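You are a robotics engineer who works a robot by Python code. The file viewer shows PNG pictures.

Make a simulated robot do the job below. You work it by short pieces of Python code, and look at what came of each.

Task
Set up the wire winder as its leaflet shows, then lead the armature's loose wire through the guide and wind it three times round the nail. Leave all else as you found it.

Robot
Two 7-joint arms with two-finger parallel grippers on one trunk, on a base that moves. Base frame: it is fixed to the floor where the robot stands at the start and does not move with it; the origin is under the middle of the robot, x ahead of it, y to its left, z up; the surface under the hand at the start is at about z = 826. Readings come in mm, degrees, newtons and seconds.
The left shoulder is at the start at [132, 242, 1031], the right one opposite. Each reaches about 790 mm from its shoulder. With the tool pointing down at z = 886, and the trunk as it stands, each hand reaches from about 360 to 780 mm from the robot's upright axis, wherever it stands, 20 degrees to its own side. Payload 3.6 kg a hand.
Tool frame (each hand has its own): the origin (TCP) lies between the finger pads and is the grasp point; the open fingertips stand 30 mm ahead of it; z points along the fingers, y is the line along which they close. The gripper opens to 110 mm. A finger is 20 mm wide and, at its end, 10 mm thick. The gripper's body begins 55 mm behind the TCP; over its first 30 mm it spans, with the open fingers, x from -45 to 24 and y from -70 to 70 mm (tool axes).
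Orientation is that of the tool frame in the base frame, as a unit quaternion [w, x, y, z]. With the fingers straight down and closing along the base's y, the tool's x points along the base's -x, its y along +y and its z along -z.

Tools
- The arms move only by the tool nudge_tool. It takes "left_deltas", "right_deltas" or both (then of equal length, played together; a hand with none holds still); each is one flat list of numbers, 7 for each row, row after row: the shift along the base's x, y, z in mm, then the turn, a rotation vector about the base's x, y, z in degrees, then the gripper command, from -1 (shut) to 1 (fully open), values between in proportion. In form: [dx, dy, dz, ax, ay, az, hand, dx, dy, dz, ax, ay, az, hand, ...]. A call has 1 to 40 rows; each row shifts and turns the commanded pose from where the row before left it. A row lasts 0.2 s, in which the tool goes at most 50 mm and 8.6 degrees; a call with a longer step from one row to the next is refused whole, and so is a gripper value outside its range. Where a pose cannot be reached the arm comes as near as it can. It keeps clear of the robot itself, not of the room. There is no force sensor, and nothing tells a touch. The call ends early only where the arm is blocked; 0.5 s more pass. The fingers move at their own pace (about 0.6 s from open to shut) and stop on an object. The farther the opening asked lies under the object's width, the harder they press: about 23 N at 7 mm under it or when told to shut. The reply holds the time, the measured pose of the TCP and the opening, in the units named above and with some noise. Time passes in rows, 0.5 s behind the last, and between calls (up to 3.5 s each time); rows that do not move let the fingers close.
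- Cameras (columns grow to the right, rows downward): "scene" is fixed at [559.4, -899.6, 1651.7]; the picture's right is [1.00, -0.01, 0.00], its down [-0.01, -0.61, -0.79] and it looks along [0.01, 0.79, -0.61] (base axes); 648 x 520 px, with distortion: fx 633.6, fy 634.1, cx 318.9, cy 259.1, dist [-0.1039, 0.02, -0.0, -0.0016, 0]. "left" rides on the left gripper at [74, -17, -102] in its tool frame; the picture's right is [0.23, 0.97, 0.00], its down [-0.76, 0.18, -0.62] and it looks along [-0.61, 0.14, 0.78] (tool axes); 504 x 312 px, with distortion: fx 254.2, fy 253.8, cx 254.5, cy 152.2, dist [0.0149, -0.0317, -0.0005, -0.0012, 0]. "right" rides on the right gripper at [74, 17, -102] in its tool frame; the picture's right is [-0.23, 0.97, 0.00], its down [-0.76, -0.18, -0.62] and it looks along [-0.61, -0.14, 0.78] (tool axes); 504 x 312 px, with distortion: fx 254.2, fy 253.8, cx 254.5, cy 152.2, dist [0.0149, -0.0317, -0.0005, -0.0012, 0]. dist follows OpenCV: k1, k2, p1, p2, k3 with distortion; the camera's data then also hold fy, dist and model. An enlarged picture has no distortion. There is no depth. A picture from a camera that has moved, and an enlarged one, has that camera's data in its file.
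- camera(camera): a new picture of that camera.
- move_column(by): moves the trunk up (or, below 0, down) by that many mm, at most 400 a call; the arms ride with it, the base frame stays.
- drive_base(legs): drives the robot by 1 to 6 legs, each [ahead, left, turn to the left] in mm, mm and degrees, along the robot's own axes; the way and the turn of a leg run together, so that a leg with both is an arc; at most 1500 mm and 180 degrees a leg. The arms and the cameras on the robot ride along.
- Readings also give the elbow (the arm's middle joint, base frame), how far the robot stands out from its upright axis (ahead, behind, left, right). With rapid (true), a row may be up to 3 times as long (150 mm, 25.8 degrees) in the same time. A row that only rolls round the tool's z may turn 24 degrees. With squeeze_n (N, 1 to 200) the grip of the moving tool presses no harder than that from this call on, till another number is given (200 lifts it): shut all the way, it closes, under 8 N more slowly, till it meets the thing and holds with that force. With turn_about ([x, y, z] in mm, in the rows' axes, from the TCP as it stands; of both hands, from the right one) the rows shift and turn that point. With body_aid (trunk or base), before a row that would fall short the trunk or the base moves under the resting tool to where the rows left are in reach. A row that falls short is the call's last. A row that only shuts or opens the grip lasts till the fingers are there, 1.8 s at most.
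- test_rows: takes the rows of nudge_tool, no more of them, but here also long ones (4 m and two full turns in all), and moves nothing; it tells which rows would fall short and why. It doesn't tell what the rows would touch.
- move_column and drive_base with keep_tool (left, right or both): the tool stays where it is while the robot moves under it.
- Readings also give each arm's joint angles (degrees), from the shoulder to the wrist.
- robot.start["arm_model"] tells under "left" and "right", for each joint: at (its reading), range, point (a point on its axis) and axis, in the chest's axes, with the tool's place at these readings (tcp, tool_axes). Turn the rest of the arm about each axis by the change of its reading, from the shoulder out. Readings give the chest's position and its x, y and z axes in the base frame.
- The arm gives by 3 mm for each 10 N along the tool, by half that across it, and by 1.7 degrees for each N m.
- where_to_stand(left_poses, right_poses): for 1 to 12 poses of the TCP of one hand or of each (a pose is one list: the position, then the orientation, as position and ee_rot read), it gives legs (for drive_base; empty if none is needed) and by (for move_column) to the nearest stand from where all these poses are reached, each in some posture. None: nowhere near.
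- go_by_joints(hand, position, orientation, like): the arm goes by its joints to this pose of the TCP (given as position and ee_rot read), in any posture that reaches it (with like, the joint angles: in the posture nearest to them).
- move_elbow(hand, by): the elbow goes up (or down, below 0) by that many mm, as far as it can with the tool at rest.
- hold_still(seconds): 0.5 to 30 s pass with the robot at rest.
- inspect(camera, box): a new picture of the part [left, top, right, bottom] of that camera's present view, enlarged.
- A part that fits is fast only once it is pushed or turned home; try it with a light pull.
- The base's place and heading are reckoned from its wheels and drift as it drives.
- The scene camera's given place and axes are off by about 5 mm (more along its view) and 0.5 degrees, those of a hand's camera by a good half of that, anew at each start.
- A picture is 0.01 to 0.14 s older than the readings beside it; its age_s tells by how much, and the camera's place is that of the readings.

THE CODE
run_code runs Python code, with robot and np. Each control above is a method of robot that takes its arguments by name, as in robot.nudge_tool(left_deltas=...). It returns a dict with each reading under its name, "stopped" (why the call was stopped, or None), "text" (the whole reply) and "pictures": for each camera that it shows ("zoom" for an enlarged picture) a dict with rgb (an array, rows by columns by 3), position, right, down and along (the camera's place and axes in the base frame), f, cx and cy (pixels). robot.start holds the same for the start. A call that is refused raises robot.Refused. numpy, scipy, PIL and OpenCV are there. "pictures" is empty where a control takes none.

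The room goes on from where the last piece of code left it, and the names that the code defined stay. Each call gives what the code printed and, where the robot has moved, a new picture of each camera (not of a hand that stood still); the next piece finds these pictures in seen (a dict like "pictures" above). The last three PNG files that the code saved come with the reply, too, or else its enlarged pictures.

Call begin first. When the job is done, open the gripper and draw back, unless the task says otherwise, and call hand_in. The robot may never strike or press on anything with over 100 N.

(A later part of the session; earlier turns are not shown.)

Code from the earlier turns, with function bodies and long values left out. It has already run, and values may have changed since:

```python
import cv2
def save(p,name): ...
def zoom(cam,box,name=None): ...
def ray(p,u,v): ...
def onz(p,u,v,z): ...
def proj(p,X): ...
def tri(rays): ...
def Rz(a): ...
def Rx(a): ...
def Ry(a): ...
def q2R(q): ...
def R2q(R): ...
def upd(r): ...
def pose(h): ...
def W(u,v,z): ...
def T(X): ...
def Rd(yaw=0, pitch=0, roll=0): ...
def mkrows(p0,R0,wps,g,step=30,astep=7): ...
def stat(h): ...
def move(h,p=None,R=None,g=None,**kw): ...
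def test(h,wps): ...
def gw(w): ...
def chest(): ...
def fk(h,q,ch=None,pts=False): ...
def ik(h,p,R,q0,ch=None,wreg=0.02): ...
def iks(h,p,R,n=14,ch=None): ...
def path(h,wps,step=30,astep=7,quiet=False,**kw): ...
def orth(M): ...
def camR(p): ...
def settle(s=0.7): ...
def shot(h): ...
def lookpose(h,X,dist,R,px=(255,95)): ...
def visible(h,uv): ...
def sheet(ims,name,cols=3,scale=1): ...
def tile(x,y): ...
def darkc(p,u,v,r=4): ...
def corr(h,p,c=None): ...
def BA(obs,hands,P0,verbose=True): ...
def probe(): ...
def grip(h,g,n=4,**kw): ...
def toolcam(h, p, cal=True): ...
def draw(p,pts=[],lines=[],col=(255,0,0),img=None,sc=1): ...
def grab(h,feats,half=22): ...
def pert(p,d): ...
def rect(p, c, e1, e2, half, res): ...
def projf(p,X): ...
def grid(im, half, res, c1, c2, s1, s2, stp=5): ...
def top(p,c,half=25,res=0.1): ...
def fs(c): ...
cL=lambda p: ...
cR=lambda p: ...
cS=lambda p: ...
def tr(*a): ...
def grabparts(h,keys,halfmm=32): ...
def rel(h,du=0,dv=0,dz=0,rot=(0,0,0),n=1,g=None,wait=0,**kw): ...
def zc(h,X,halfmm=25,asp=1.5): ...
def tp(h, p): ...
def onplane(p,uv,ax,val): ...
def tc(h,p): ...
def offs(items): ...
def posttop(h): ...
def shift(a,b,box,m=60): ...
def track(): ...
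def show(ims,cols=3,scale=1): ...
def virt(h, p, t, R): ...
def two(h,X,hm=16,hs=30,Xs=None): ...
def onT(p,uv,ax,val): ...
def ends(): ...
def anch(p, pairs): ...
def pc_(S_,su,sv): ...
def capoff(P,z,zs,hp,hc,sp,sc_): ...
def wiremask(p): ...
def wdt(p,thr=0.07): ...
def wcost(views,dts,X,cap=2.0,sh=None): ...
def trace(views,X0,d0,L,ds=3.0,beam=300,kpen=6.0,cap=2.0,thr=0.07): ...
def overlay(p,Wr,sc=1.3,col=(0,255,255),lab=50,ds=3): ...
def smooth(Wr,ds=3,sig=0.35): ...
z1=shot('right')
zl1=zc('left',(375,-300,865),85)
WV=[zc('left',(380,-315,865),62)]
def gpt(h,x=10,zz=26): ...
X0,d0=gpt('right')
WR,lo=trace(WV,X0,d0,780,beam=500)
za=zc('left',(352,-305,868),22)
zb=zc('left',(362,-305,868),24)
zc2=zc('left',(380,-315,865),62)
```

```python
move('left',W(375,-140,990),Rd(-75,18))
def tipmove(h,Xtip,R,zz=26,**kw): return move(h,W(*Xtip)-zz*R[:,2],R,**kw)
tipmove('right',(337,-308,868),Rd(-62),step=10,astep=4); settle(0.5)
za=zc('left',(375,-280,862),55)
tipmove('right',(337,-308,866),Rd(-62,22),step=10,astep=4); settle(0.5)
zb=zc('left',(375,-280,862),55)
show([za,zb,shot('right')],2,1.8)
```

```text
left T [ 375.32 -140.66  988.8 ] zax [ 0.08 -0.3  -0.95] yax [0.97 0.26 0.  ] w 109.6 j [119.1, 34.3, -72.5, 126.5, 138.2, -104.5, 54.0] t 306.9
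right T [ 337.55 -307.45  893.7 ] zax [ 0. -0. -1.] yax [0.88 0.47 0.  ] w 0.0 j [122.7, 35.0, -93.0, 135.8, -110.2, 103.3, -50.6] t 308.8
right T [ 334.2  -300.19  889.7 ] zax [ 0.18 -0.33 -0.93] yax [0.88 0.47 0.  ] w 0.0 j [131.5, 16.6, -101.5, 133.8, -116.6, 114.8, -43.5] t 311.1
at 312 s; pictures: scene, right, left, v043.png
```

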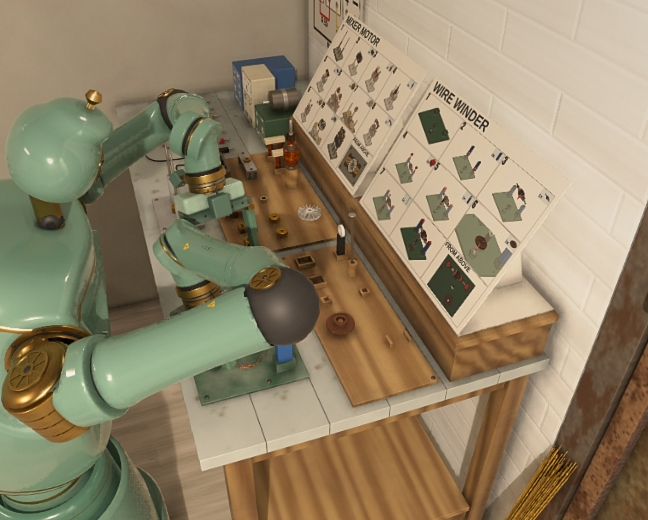

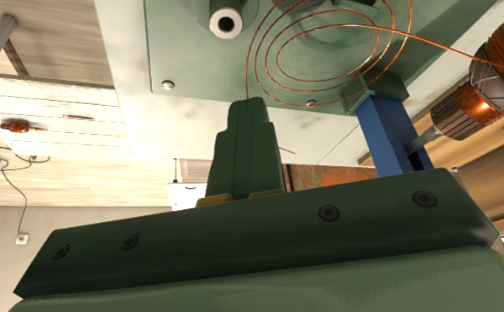

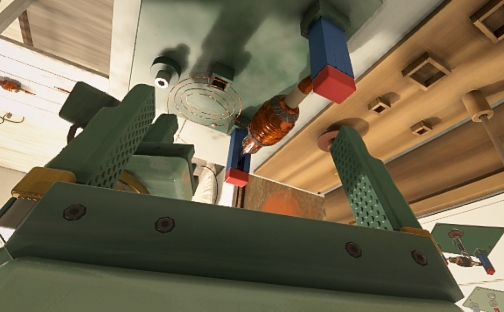

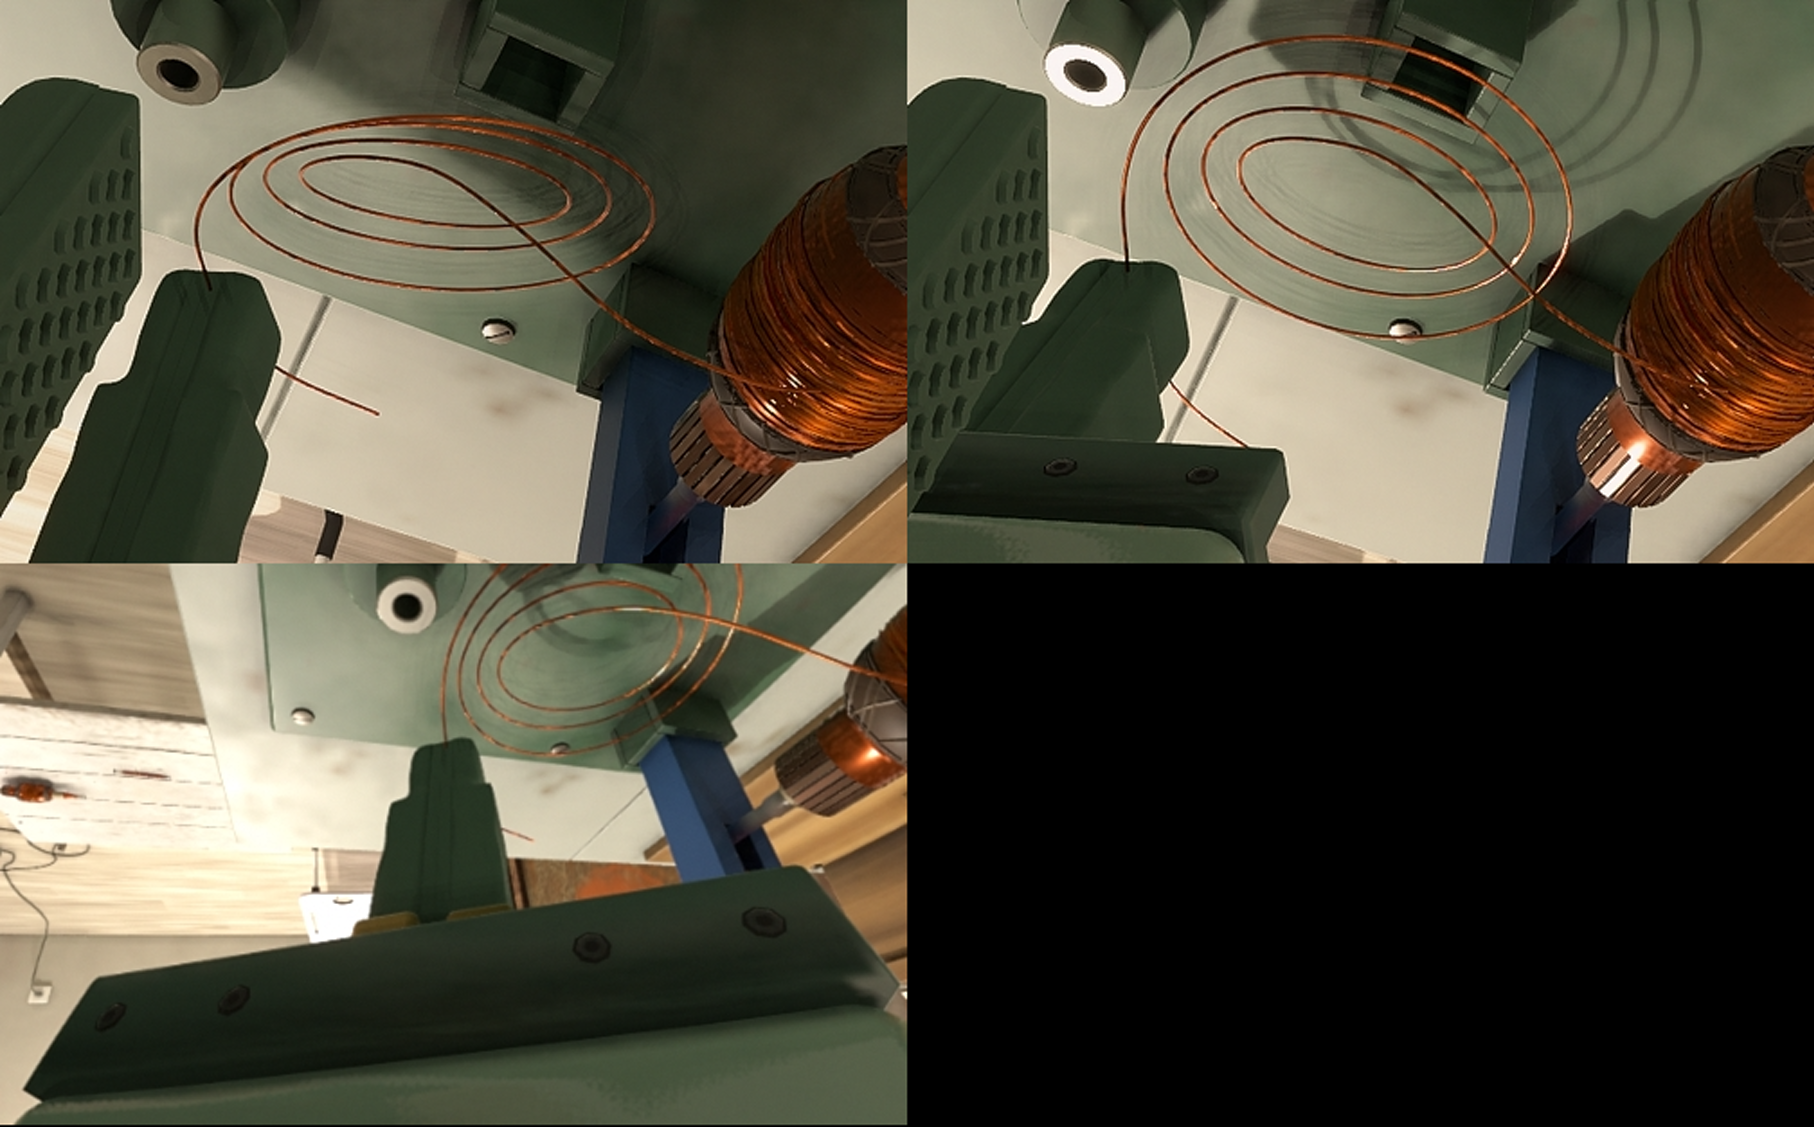

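```python
tipmove('right',(338,-340,860),Rd(-70,25),step=10,astep=4)
za=zc('left',(375,-295,855),55)
tipmove('right',(340,-385,848),Rd(-80,25),step=10,astep=4); settle(0.3)
zb=zc('left',(375,-315,855),60); zd=zc('left',(362,-310,852),24)
show([za,zb,zd,cR(zoom('right',[200,0,504,190]))],2,1.8)
```

```text
right T [ 334.66 -330.65  884.3 ] zax [ 0.14 -0.39 -0.91] yax [ 0.94  0.34 -0.  ] w 0.0 j [131.7, 20.1, -104.6, 135.4, -117.1, 116.9, -39.3] t 312.8
right T [ 336.99 -373.67  871.6 ] zax [ 0.07 -0.41 -0.91] yax [0.98 0.17 0.  ] w 0.0 j [130.9, 28.8, -108.9, 138.0, -119.0, 117.0, -35.4] t 314.2
Traceback (most recent call last):
  File "code85", line 4, in <module>
    tipmove('right',(340,-385,848),Rd(-80,25),step=10,astep=4); settle(0.3)
                                                                ~~~~~~^^^^^
  File "code14", line 6, in settle
    def settle(s=0.7): return upd(robot.hold_still(seconds=s))
                                  ~~~~~~~~~~~~~~~~^^^^^^^^^^^
Refused: 0.3 is not a number from 0.5 to 30
at 314 s; pictures: scene, right, 792_zoom.png
```

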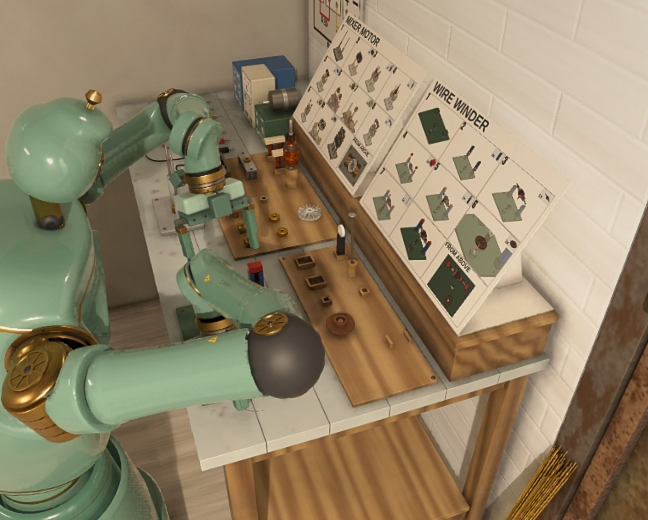

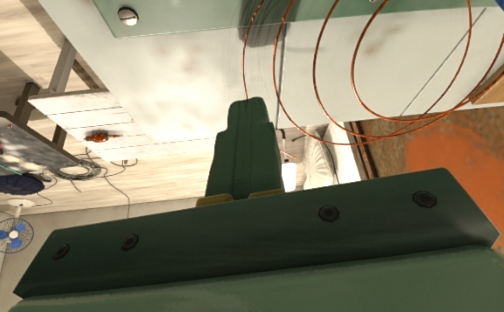

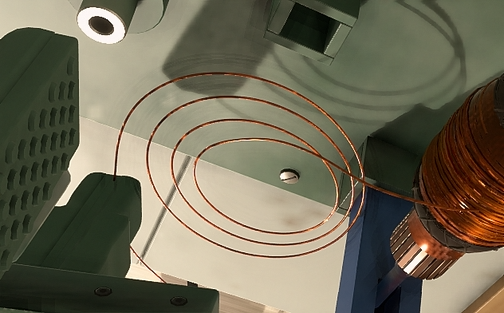

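```python
settle(0.5)
zb=zc('left',(375,-315,855),60); zd=zc('left',(362,-310,852),24)
show([zb,zd],2,1.8)
```

```text
at 315 s; pictures: scene, v044.png
```

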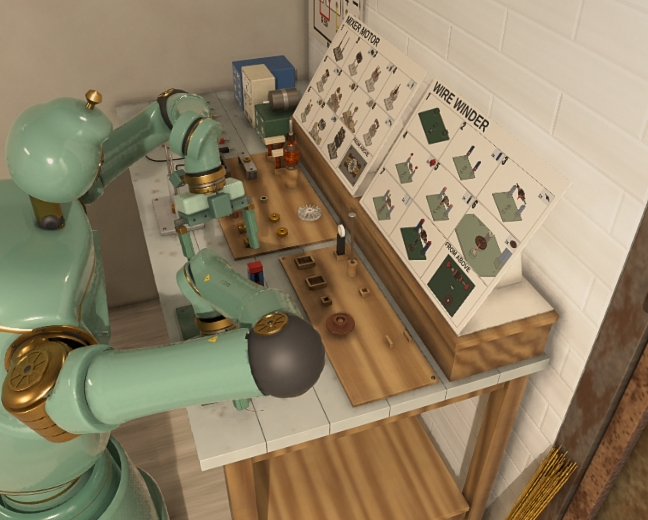

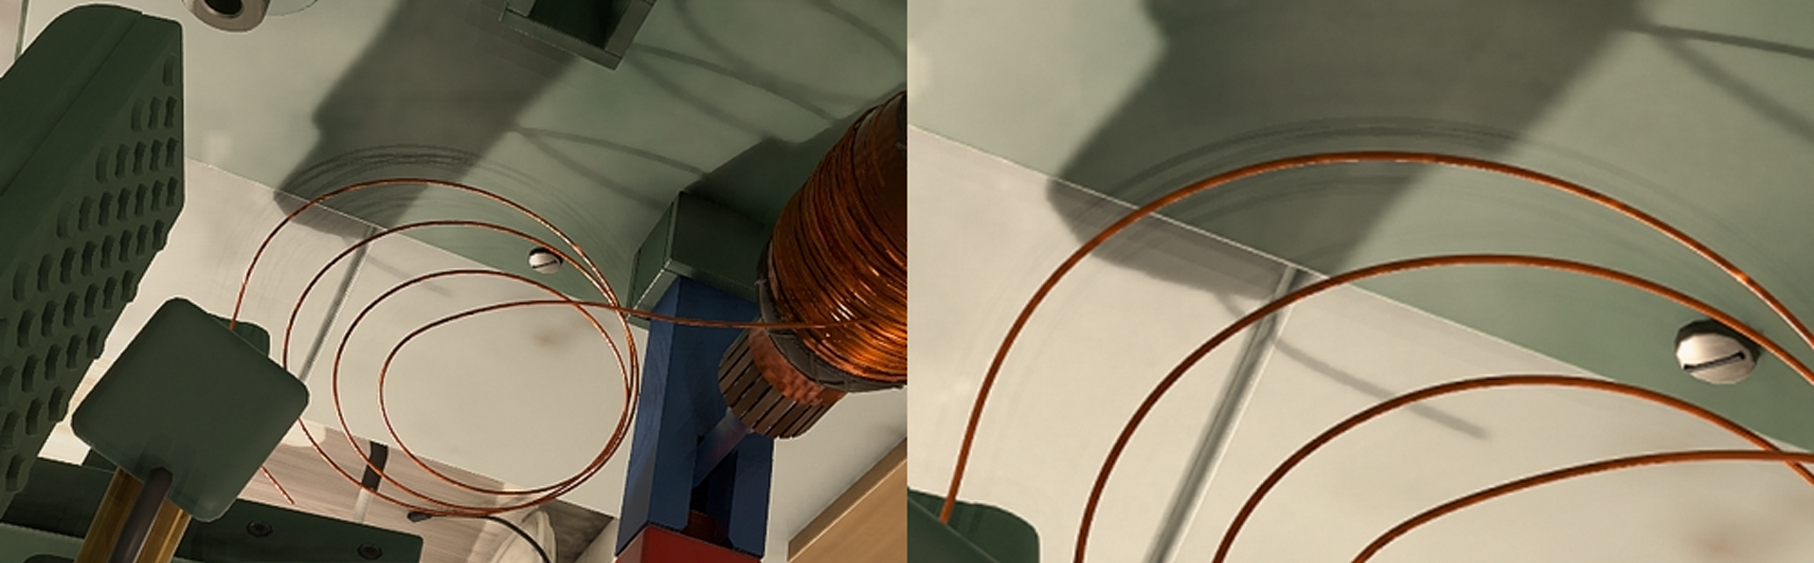

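```python
tipmove('right',(355,-470,850),Rd(-88,20),step=12,astep=4)
move('left',W(400,-240,1000),Rd(-88,18)); za=zc('left',(375,-350,855),80)
tipmove('right',(365,-600,860),Rd(-90,10),step=12,astep=4); settle(0.5)
zb=zc('left',(375,-380,855),100); zs=zc('scene',(380,-400,860),190,1.25)
show([za,zb,zs],2,1.6)
```

```text
right T [ 353.76 -460.74  875.8 ] zax [ 0.01 -0.35 -0.94] yax [ 1.    0.04 -0.  ] w 0.0 j [137.6, 51.1, -117.4, 139.6, -122.2, 115.5, -47.7] t 316.6
left T [ 400.59 -241.27 1000.3 ] zax [ 0.01 -0.31 -0.95] yax [ 1.    0.03 -0.  ] w 109.6 j [118.3, 14.4, -72.2, 106.7, 137.6, -107.4, 42.4] t 317.8
right T [ 365.81 -596.05  884.1 ] zax [ 0.   -0.17 -0.99] yax [ 1.   -0.01  0.  ] w 0.0 j [150.0, 85.2, -123.4, 131.7, -133.4, 125.6, -89.1] t 320.6
at 321 s; pictures: scene, right, left, v045.png
```

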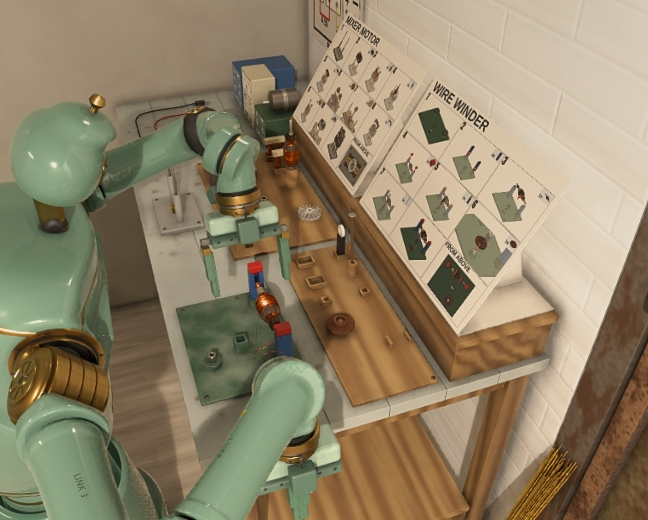

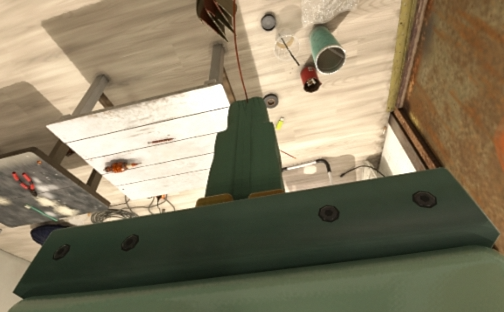

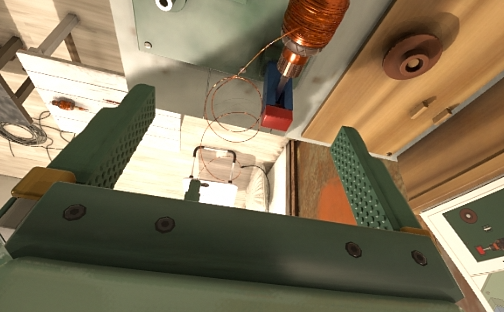

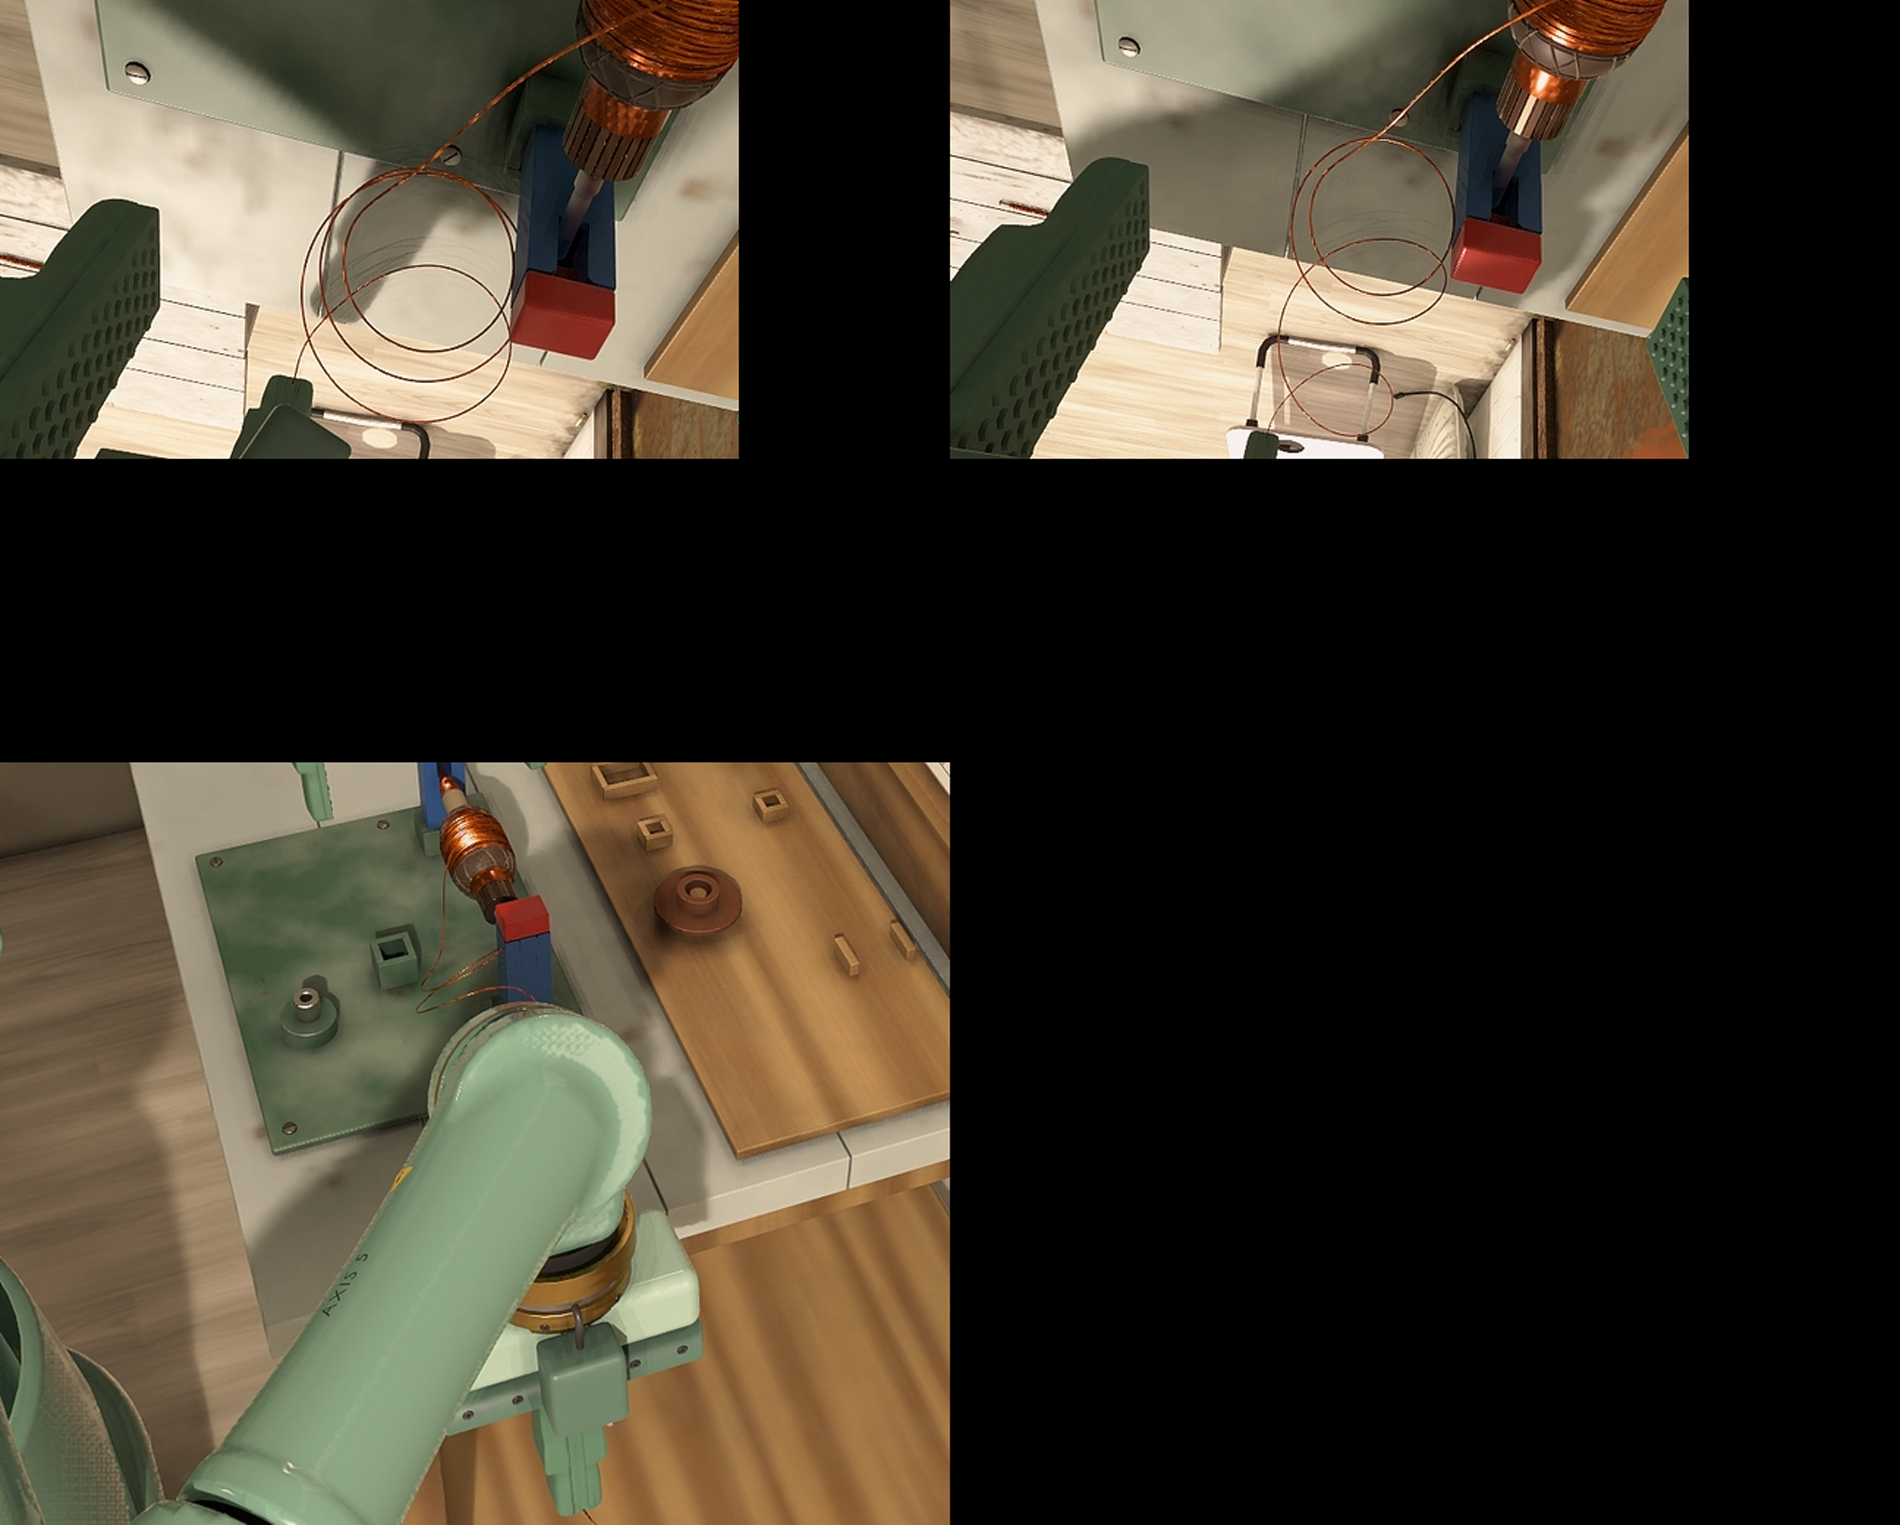

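```python
def wiremask(p):
    im=np.asarray(p['rgb']).astype(np.float32); r,g,b=im[...,0],im[...,1],im[...,2]
    o=np.log(r+12)-0.5*np.log(g+12)-0.5*np.log(b+12); o=cv2.GaussianBlur(o,(0,0),0.7)
    th=o-cv2.morphologyEx(o,cv2.MORPH_OPEN,cv2.getStructuringElement(cv2.MORPH_ELLIPSE,(11,11)))
    return th*0.45
def mosaic(h,X,halfmm,asp=1.5,n=2):
    # n x n enlarged tiles merged into one distortion-free picture
    p=corr(h,shot(h)); Xw=W(*X); u,v=proj(p,Xw)[0]; half=halfmm*p['f']/((Xw-p['position'])@p['along']); Hh,Ww=p['rgb'].shape[:2]
    x0,y0,x1,y1=max(0,u-half*asp),max(0,v-half),min(Ww,u+half*asp),min(Hh,v+half)
    tiles=[corr(h,zoom(h,[max(0,x0+(x1-x0)*i/n-3),max(0,y0+(y1-y0)*j/n-3),min(Ww,x0+(x1-x0)*(i+1)/n+3),min(Hh,y0+(y1-y0)*(j+1)/n+3)])) for i in range(n) for j in range(n)]
    f=min(t['f'] for t in tiles); ex=np.array([[-t['cx']/t['f'],-t['cy']/t['f'],(t['rgb'].shape[1]-1-t['cx'])/t['f'],(t['rgb'].shape[0]-1-t['cy'])/t['f']] for t in tiles])
    a0,b0,a1,b1=ex[:,0].min(),ex[:,1].min(),ex[:,2].max(),ex[:,3].max(); Wd,Ht=int((a1-a0)*f),int((b1-b0)*f)
    acc=np.zeros((Ht,Wd,3),np.float32); wt=np.zeros((Ht,Wd),np.float32)+1e-6; yy,xx=np.mgrid[:Ht,:Wd].astype(np.float32)
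    for t in tiles:
        mx=((xx/f+a0)*t['f']+t['cx']).astype(np.float32); my=((yy/f+b0)*t['f']+t['cy']).astype(np.float32); hh,ww=t['rgb'].shape[:2]
        w=np.clip(np.minimum(np.minimum(mx,ww-1-mx),np.minimum(my,hh-1-my)),0,20); acc+=cv2.remap(np.asarray(t['rgb']).astype(np.float32),mx,my,cv2.INTER_LINEAR)*w[...,None]; wt+=w
    q=dict(tiles[0]); q.update(rgb=np.clip(acc/wt[...,None],0,255).astype(np.uint8),f=f,cx=-a0*f,cy=-b0*f); return q
WV=[]
for X,R in [((400,-380,1010),Rd(-88,5)),((470,-400,1000),Rd(-150,5))]:
    move('left',W(*X),R); settle(0.7); WV.append(mosaic('left',(385,-450,860),125,1.4))
show(WV,2)
```

```text
left T [ 399.93 -378.61 1010.6 ] zax [-0.   -0.08 -1.  ] yax [ 1.    0.03 -0.01] w 109.6 j [130.3, -18.3, -80.3, 66.3, 147.9, -117.6, 39.8] t 322.5
MISS [-31.74  10.21   5.9 ] | ['left hand out of reach, approached as far as the arm can: row 6 (row 6: joint 2 at its end (1 is at the shoulder); short by 8.0 mm and 7.0 degrees)', "left joints allow a turn about the tool's z of: [170.0, -180.0]", 'trunk travel left (down, up): [-150.0, 613.0]']
left T [ 438.26 -389.79 1005.9 ] zax [-0.05 -0.08 -1.  ] yax [ 0.85 -0.53  0.  ] w 109.6 j [135.8, -23.4, -93.9, 49.3, 159.1, -111.7, -11.9] t 325.5
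at 326 s; pictures: scene, left, v046.png
```

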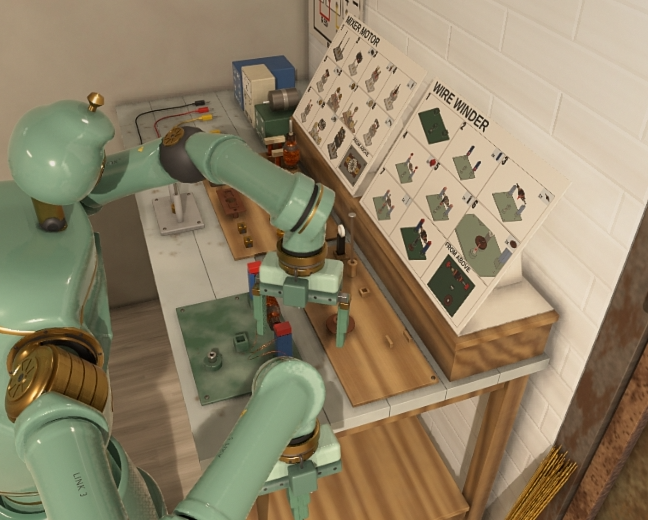

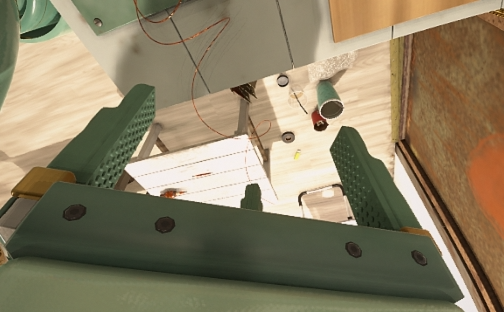

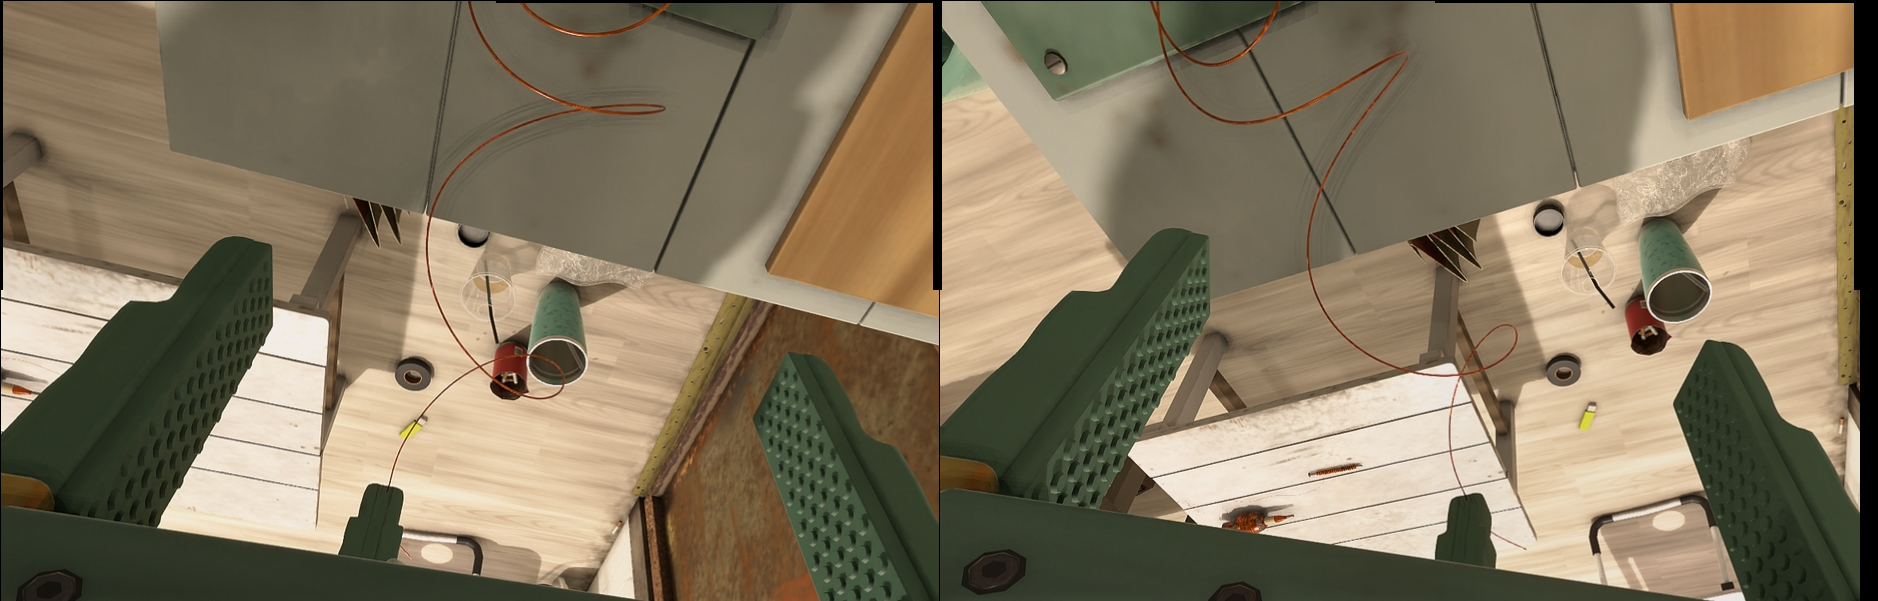

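```python
Wm=max(v['rgb'].shape[1] for v in WV); sc=min(1,1900/(2*Wm)); print([v['rgb'].shape for v in WV],sc)
print(tr((WV[0],(329/sc,318/sc)),(WV[1],(1455/sc-Wm,362/sc))),tr((WV[0],(318/sc,525/sc)),(WV[1],(1536/sc-Wm,540/sc))))
test('right',[(W(350,-800,900),Rd(-90)),(W(330,-985,905),Rd(-90))])
```

```text
[(601, 939, 3), (601, 921, 3)] 1
(array([ 221.25, -909.23,  315.87]), array([1.22, 1.22])) (array([  237.48, -1298.15,   375.28]), array([2.77, 2.77]))
right hand would fall short: row 2 (row 2: joint 3, 7 at its end (1 is at the shoulder); short by 21.0 mm and 0.0 degrees; another posture of the arm reaches the last pose; with body_aid the robot looks for a place from which the rows are in reach)
at 326 s; pictures: scene
```

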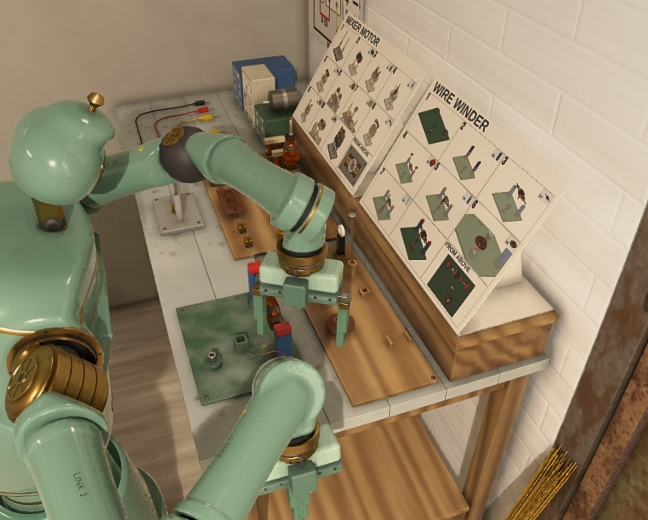

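```python
path('left',[(W(410,-330,1005),Rd(-110,10)),(W(395,-240,1000),Rd(-88,20))])
test('right',[(W(350,-790,900),Rd(-95,10)),(W(330,-975,905),Rd(-105,15))])
tipmove('right',(355,-800,872),Rd(-95,10),step=12,astep=4); settle(0.5)
za=mosaic('left',(385,-400,865),130,1.4); zs=mosaic('scene',(380,-400,860),200,1.0)
show([za,zs],2)
```

```text
MISS [ 1.59  2.51 -0.5 ] | ["left joints allow a turn about the tool's z of: [250.0, -180.0]", 'trunk travel left (down, up): [-150.0, 613.0]']
left T [ 396.59 -237.49  999.5 ] zax [ 0.01 -0.34 -0.94] yax [ 1.    0.03 -0.  ] w 109.6 j [134.4, 18.5, -88.4, 108.8, 139.9, -84.7, 27.7] t 328.7
every row is in reach
right T [ 356.12 -796.84  898.3 ] zax [-0.02 -0.18 -0.98] yax [ 1.   -0.08 -0.  ] w 0.0 j [139.7, 99.3, -106.5, 102.9, -152.9, 135.4, -134.9] t 332.6
at 333 s; pictures: scene, right, left, v047.png
```

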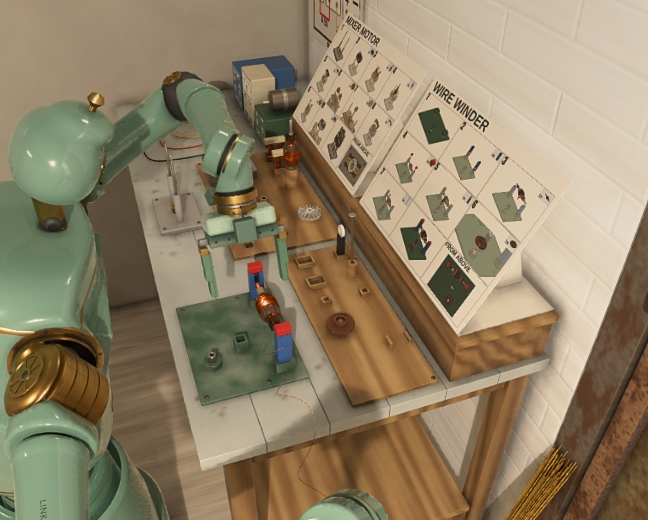

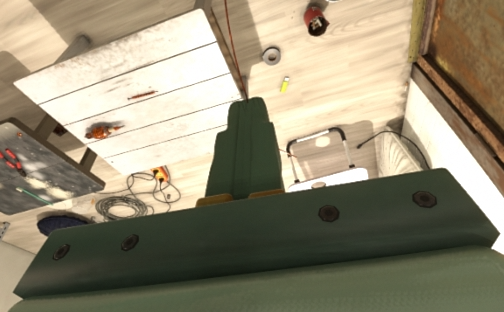

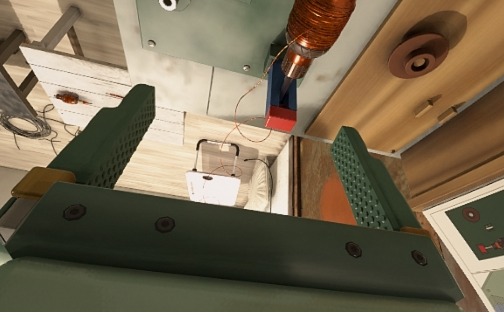

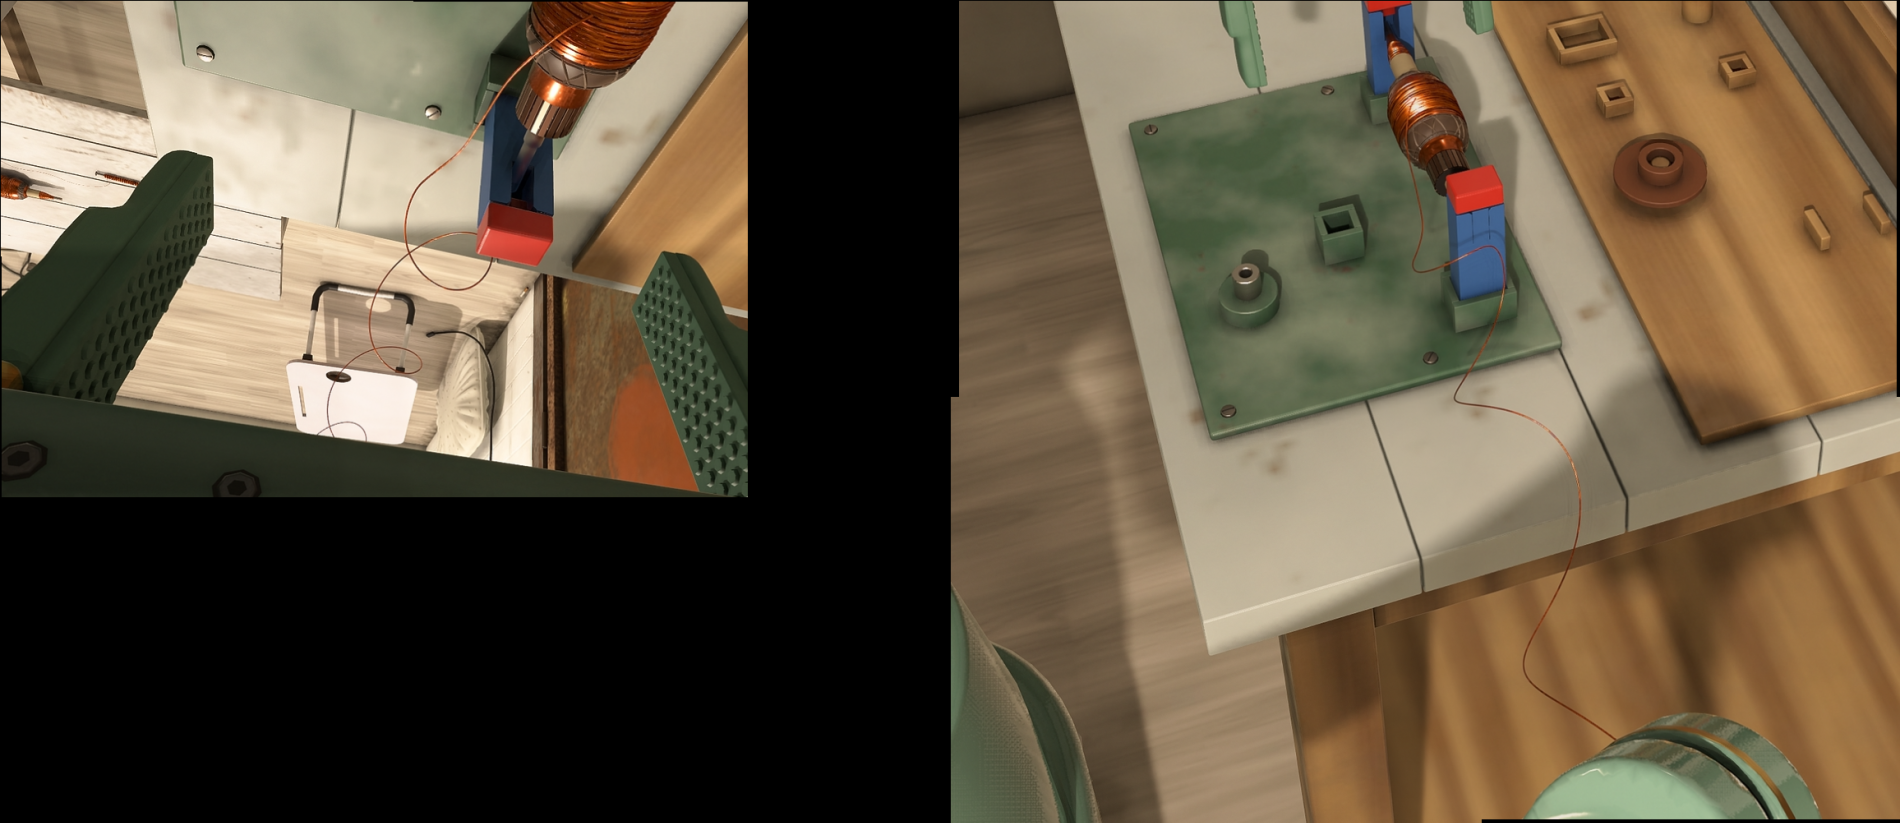

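```python
tipmove('right',(340,-925,880),Rd(-100,12),step=10,astep=4); settle(0.5)
za=mosaic('left',(385,-400,865),130,1.4); zs=mosaic('scene',(380,-400,860),200,1.0)
show([za,zs],2)
```

```text
MISS [-1.58 -1.24 -1.13] | ["right joints allow a turn about the tool's z of: [320.0, -20.0]", 'trunk travel left (down, up): [-149.0, 614.0]']
right T [ 339.36 -920.92  904.3 ] zax [-0.03 -0.2  -0.98] yax [ 0.98 -0.18  0.01] w 0.0 j [133.9, 95.3, -101.4, 74.6, -151.4, 124.7, -147.4] t 336.3
at 337 s; pictures: scene, right, v048.png
```

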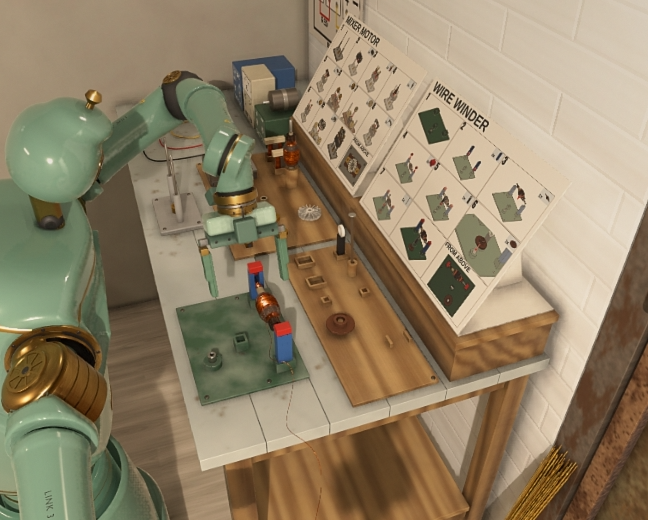

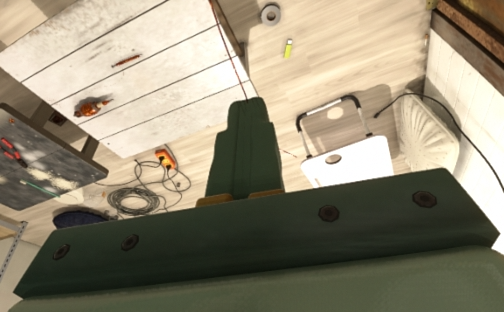

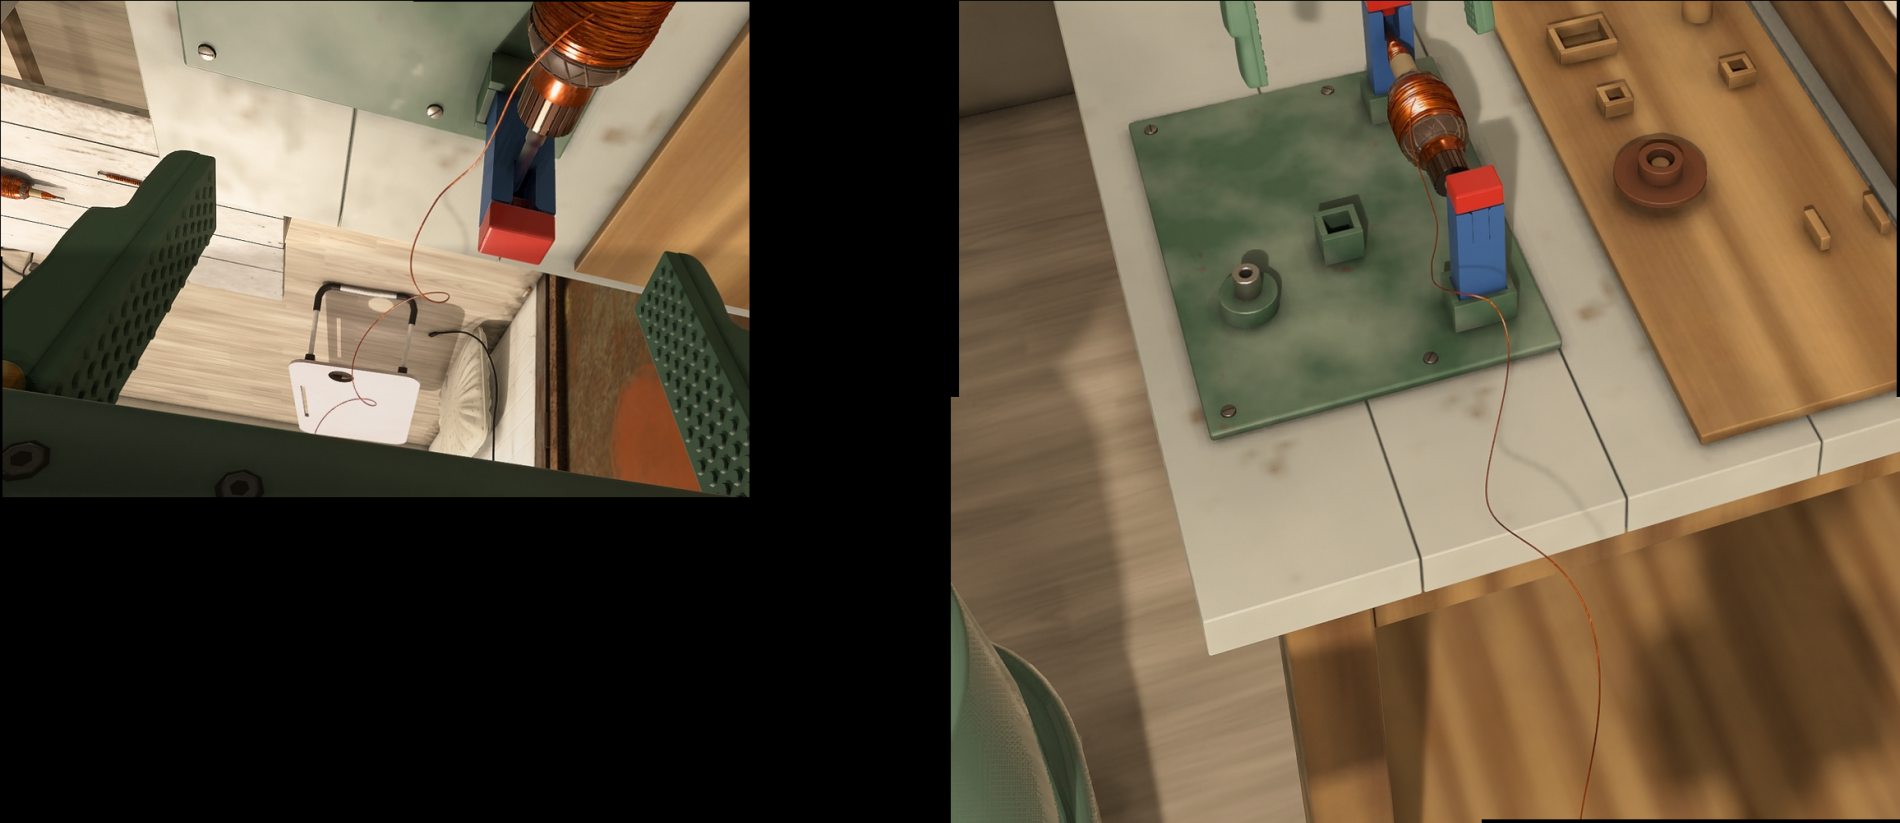

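```python
ims=[]
for d in [30,15]:
    rel('right',-0.11*d,-d,0,n=6,wait=2); stat('right'); ims.append(mosaic('scene',(380,-420,860),190,0.7))
ims.append(zc('left',(410,-280,885),55))
show(ims,3)
```

```text
right T [ 336.59 -951.23  904.9 ] zax [-0.03 -0.2  -0.98] yax [ 0.98 -0.18  0.01] w 0.0 j [132.7, 92.6, -100.8, 65.0, -149.3, 120.8, -151.7] t 338.4
right T [ 334.85 -965.74  905.9 ] zax [-0.03 -0.2  -0.98] yax [ 0.98 -0.18  0.01] w 0.0 j [132.0, 90.8, -100.6, 59.5, -148.0, 118.7, -154.0] t 340.2
at 340 s; pictures: scene, right, v049.png
```

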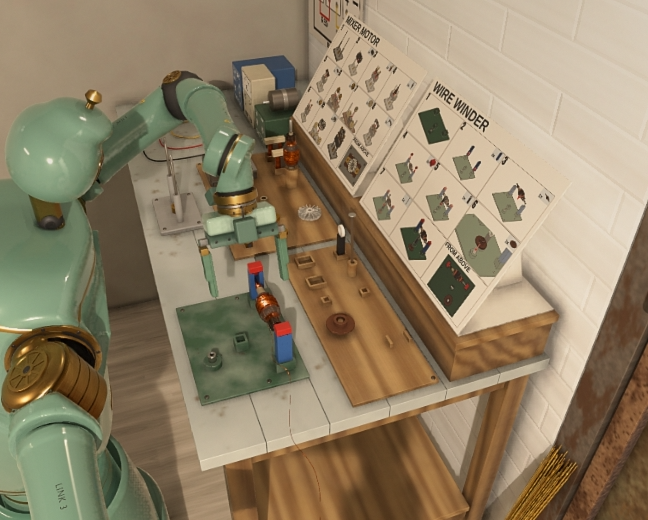

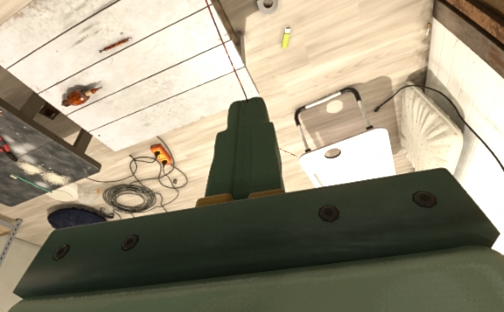

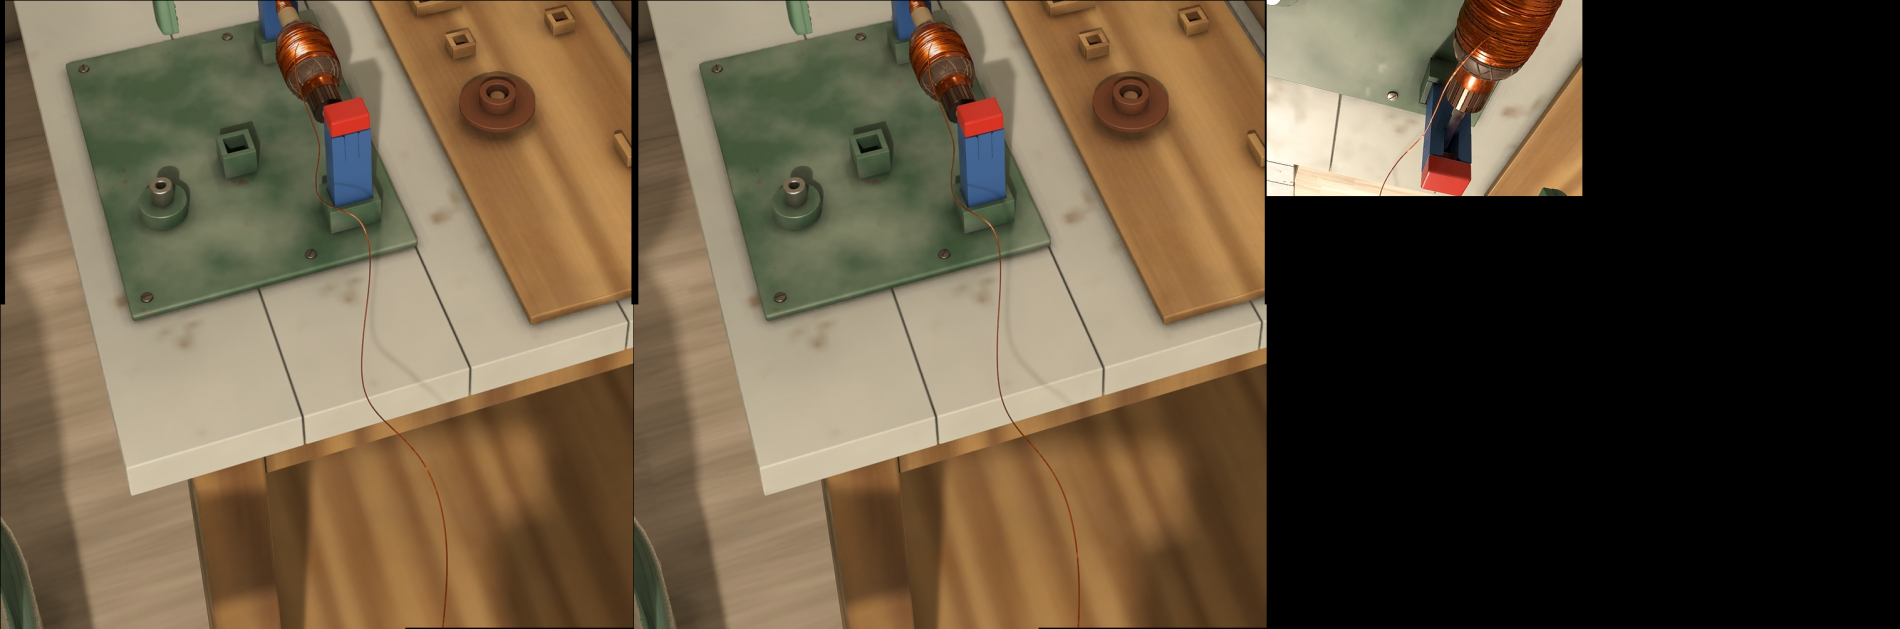

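```python
ims=[]
for d in [12,-30,-50]:
    rel('right',-0.11*d,-d,0,n=6,wait=2); stat('right'); ims.append(mosaic('scene',(380,-420,860),190,0.7))
show(ims,3)
```

```text
right T [ 334.19 -977.97  906.1 ] zax [-0.03 -0.2  -0.98] yax [ 0.98 -0.18  0.01] w 0.0 j [131.4, 89.0, -100.5, 54.3, -146.7, 116.8, -156.1] t 341.9
right T [ 336.6  -949.33  905.7 ] zax [-0.03 -0.2  -0.98] yax [ 0.98 -0.18  0.01] w 0.0 j [131.0, 92.9, -99.0, 66.0, -149.6, 121.2, -151.3] t 343.6
right T [ 341.71 -896.8   906.6 ] zax [-0.03 -0.2  -0.98] yax [ 0.98 -0.18  0.  ] w 0.0 j [128.8, 96.4, -96.9, 80.9, -151.8, 127.1, -143.9] t 345.4
at 345 s; pictures: scene, right, v050.png
```

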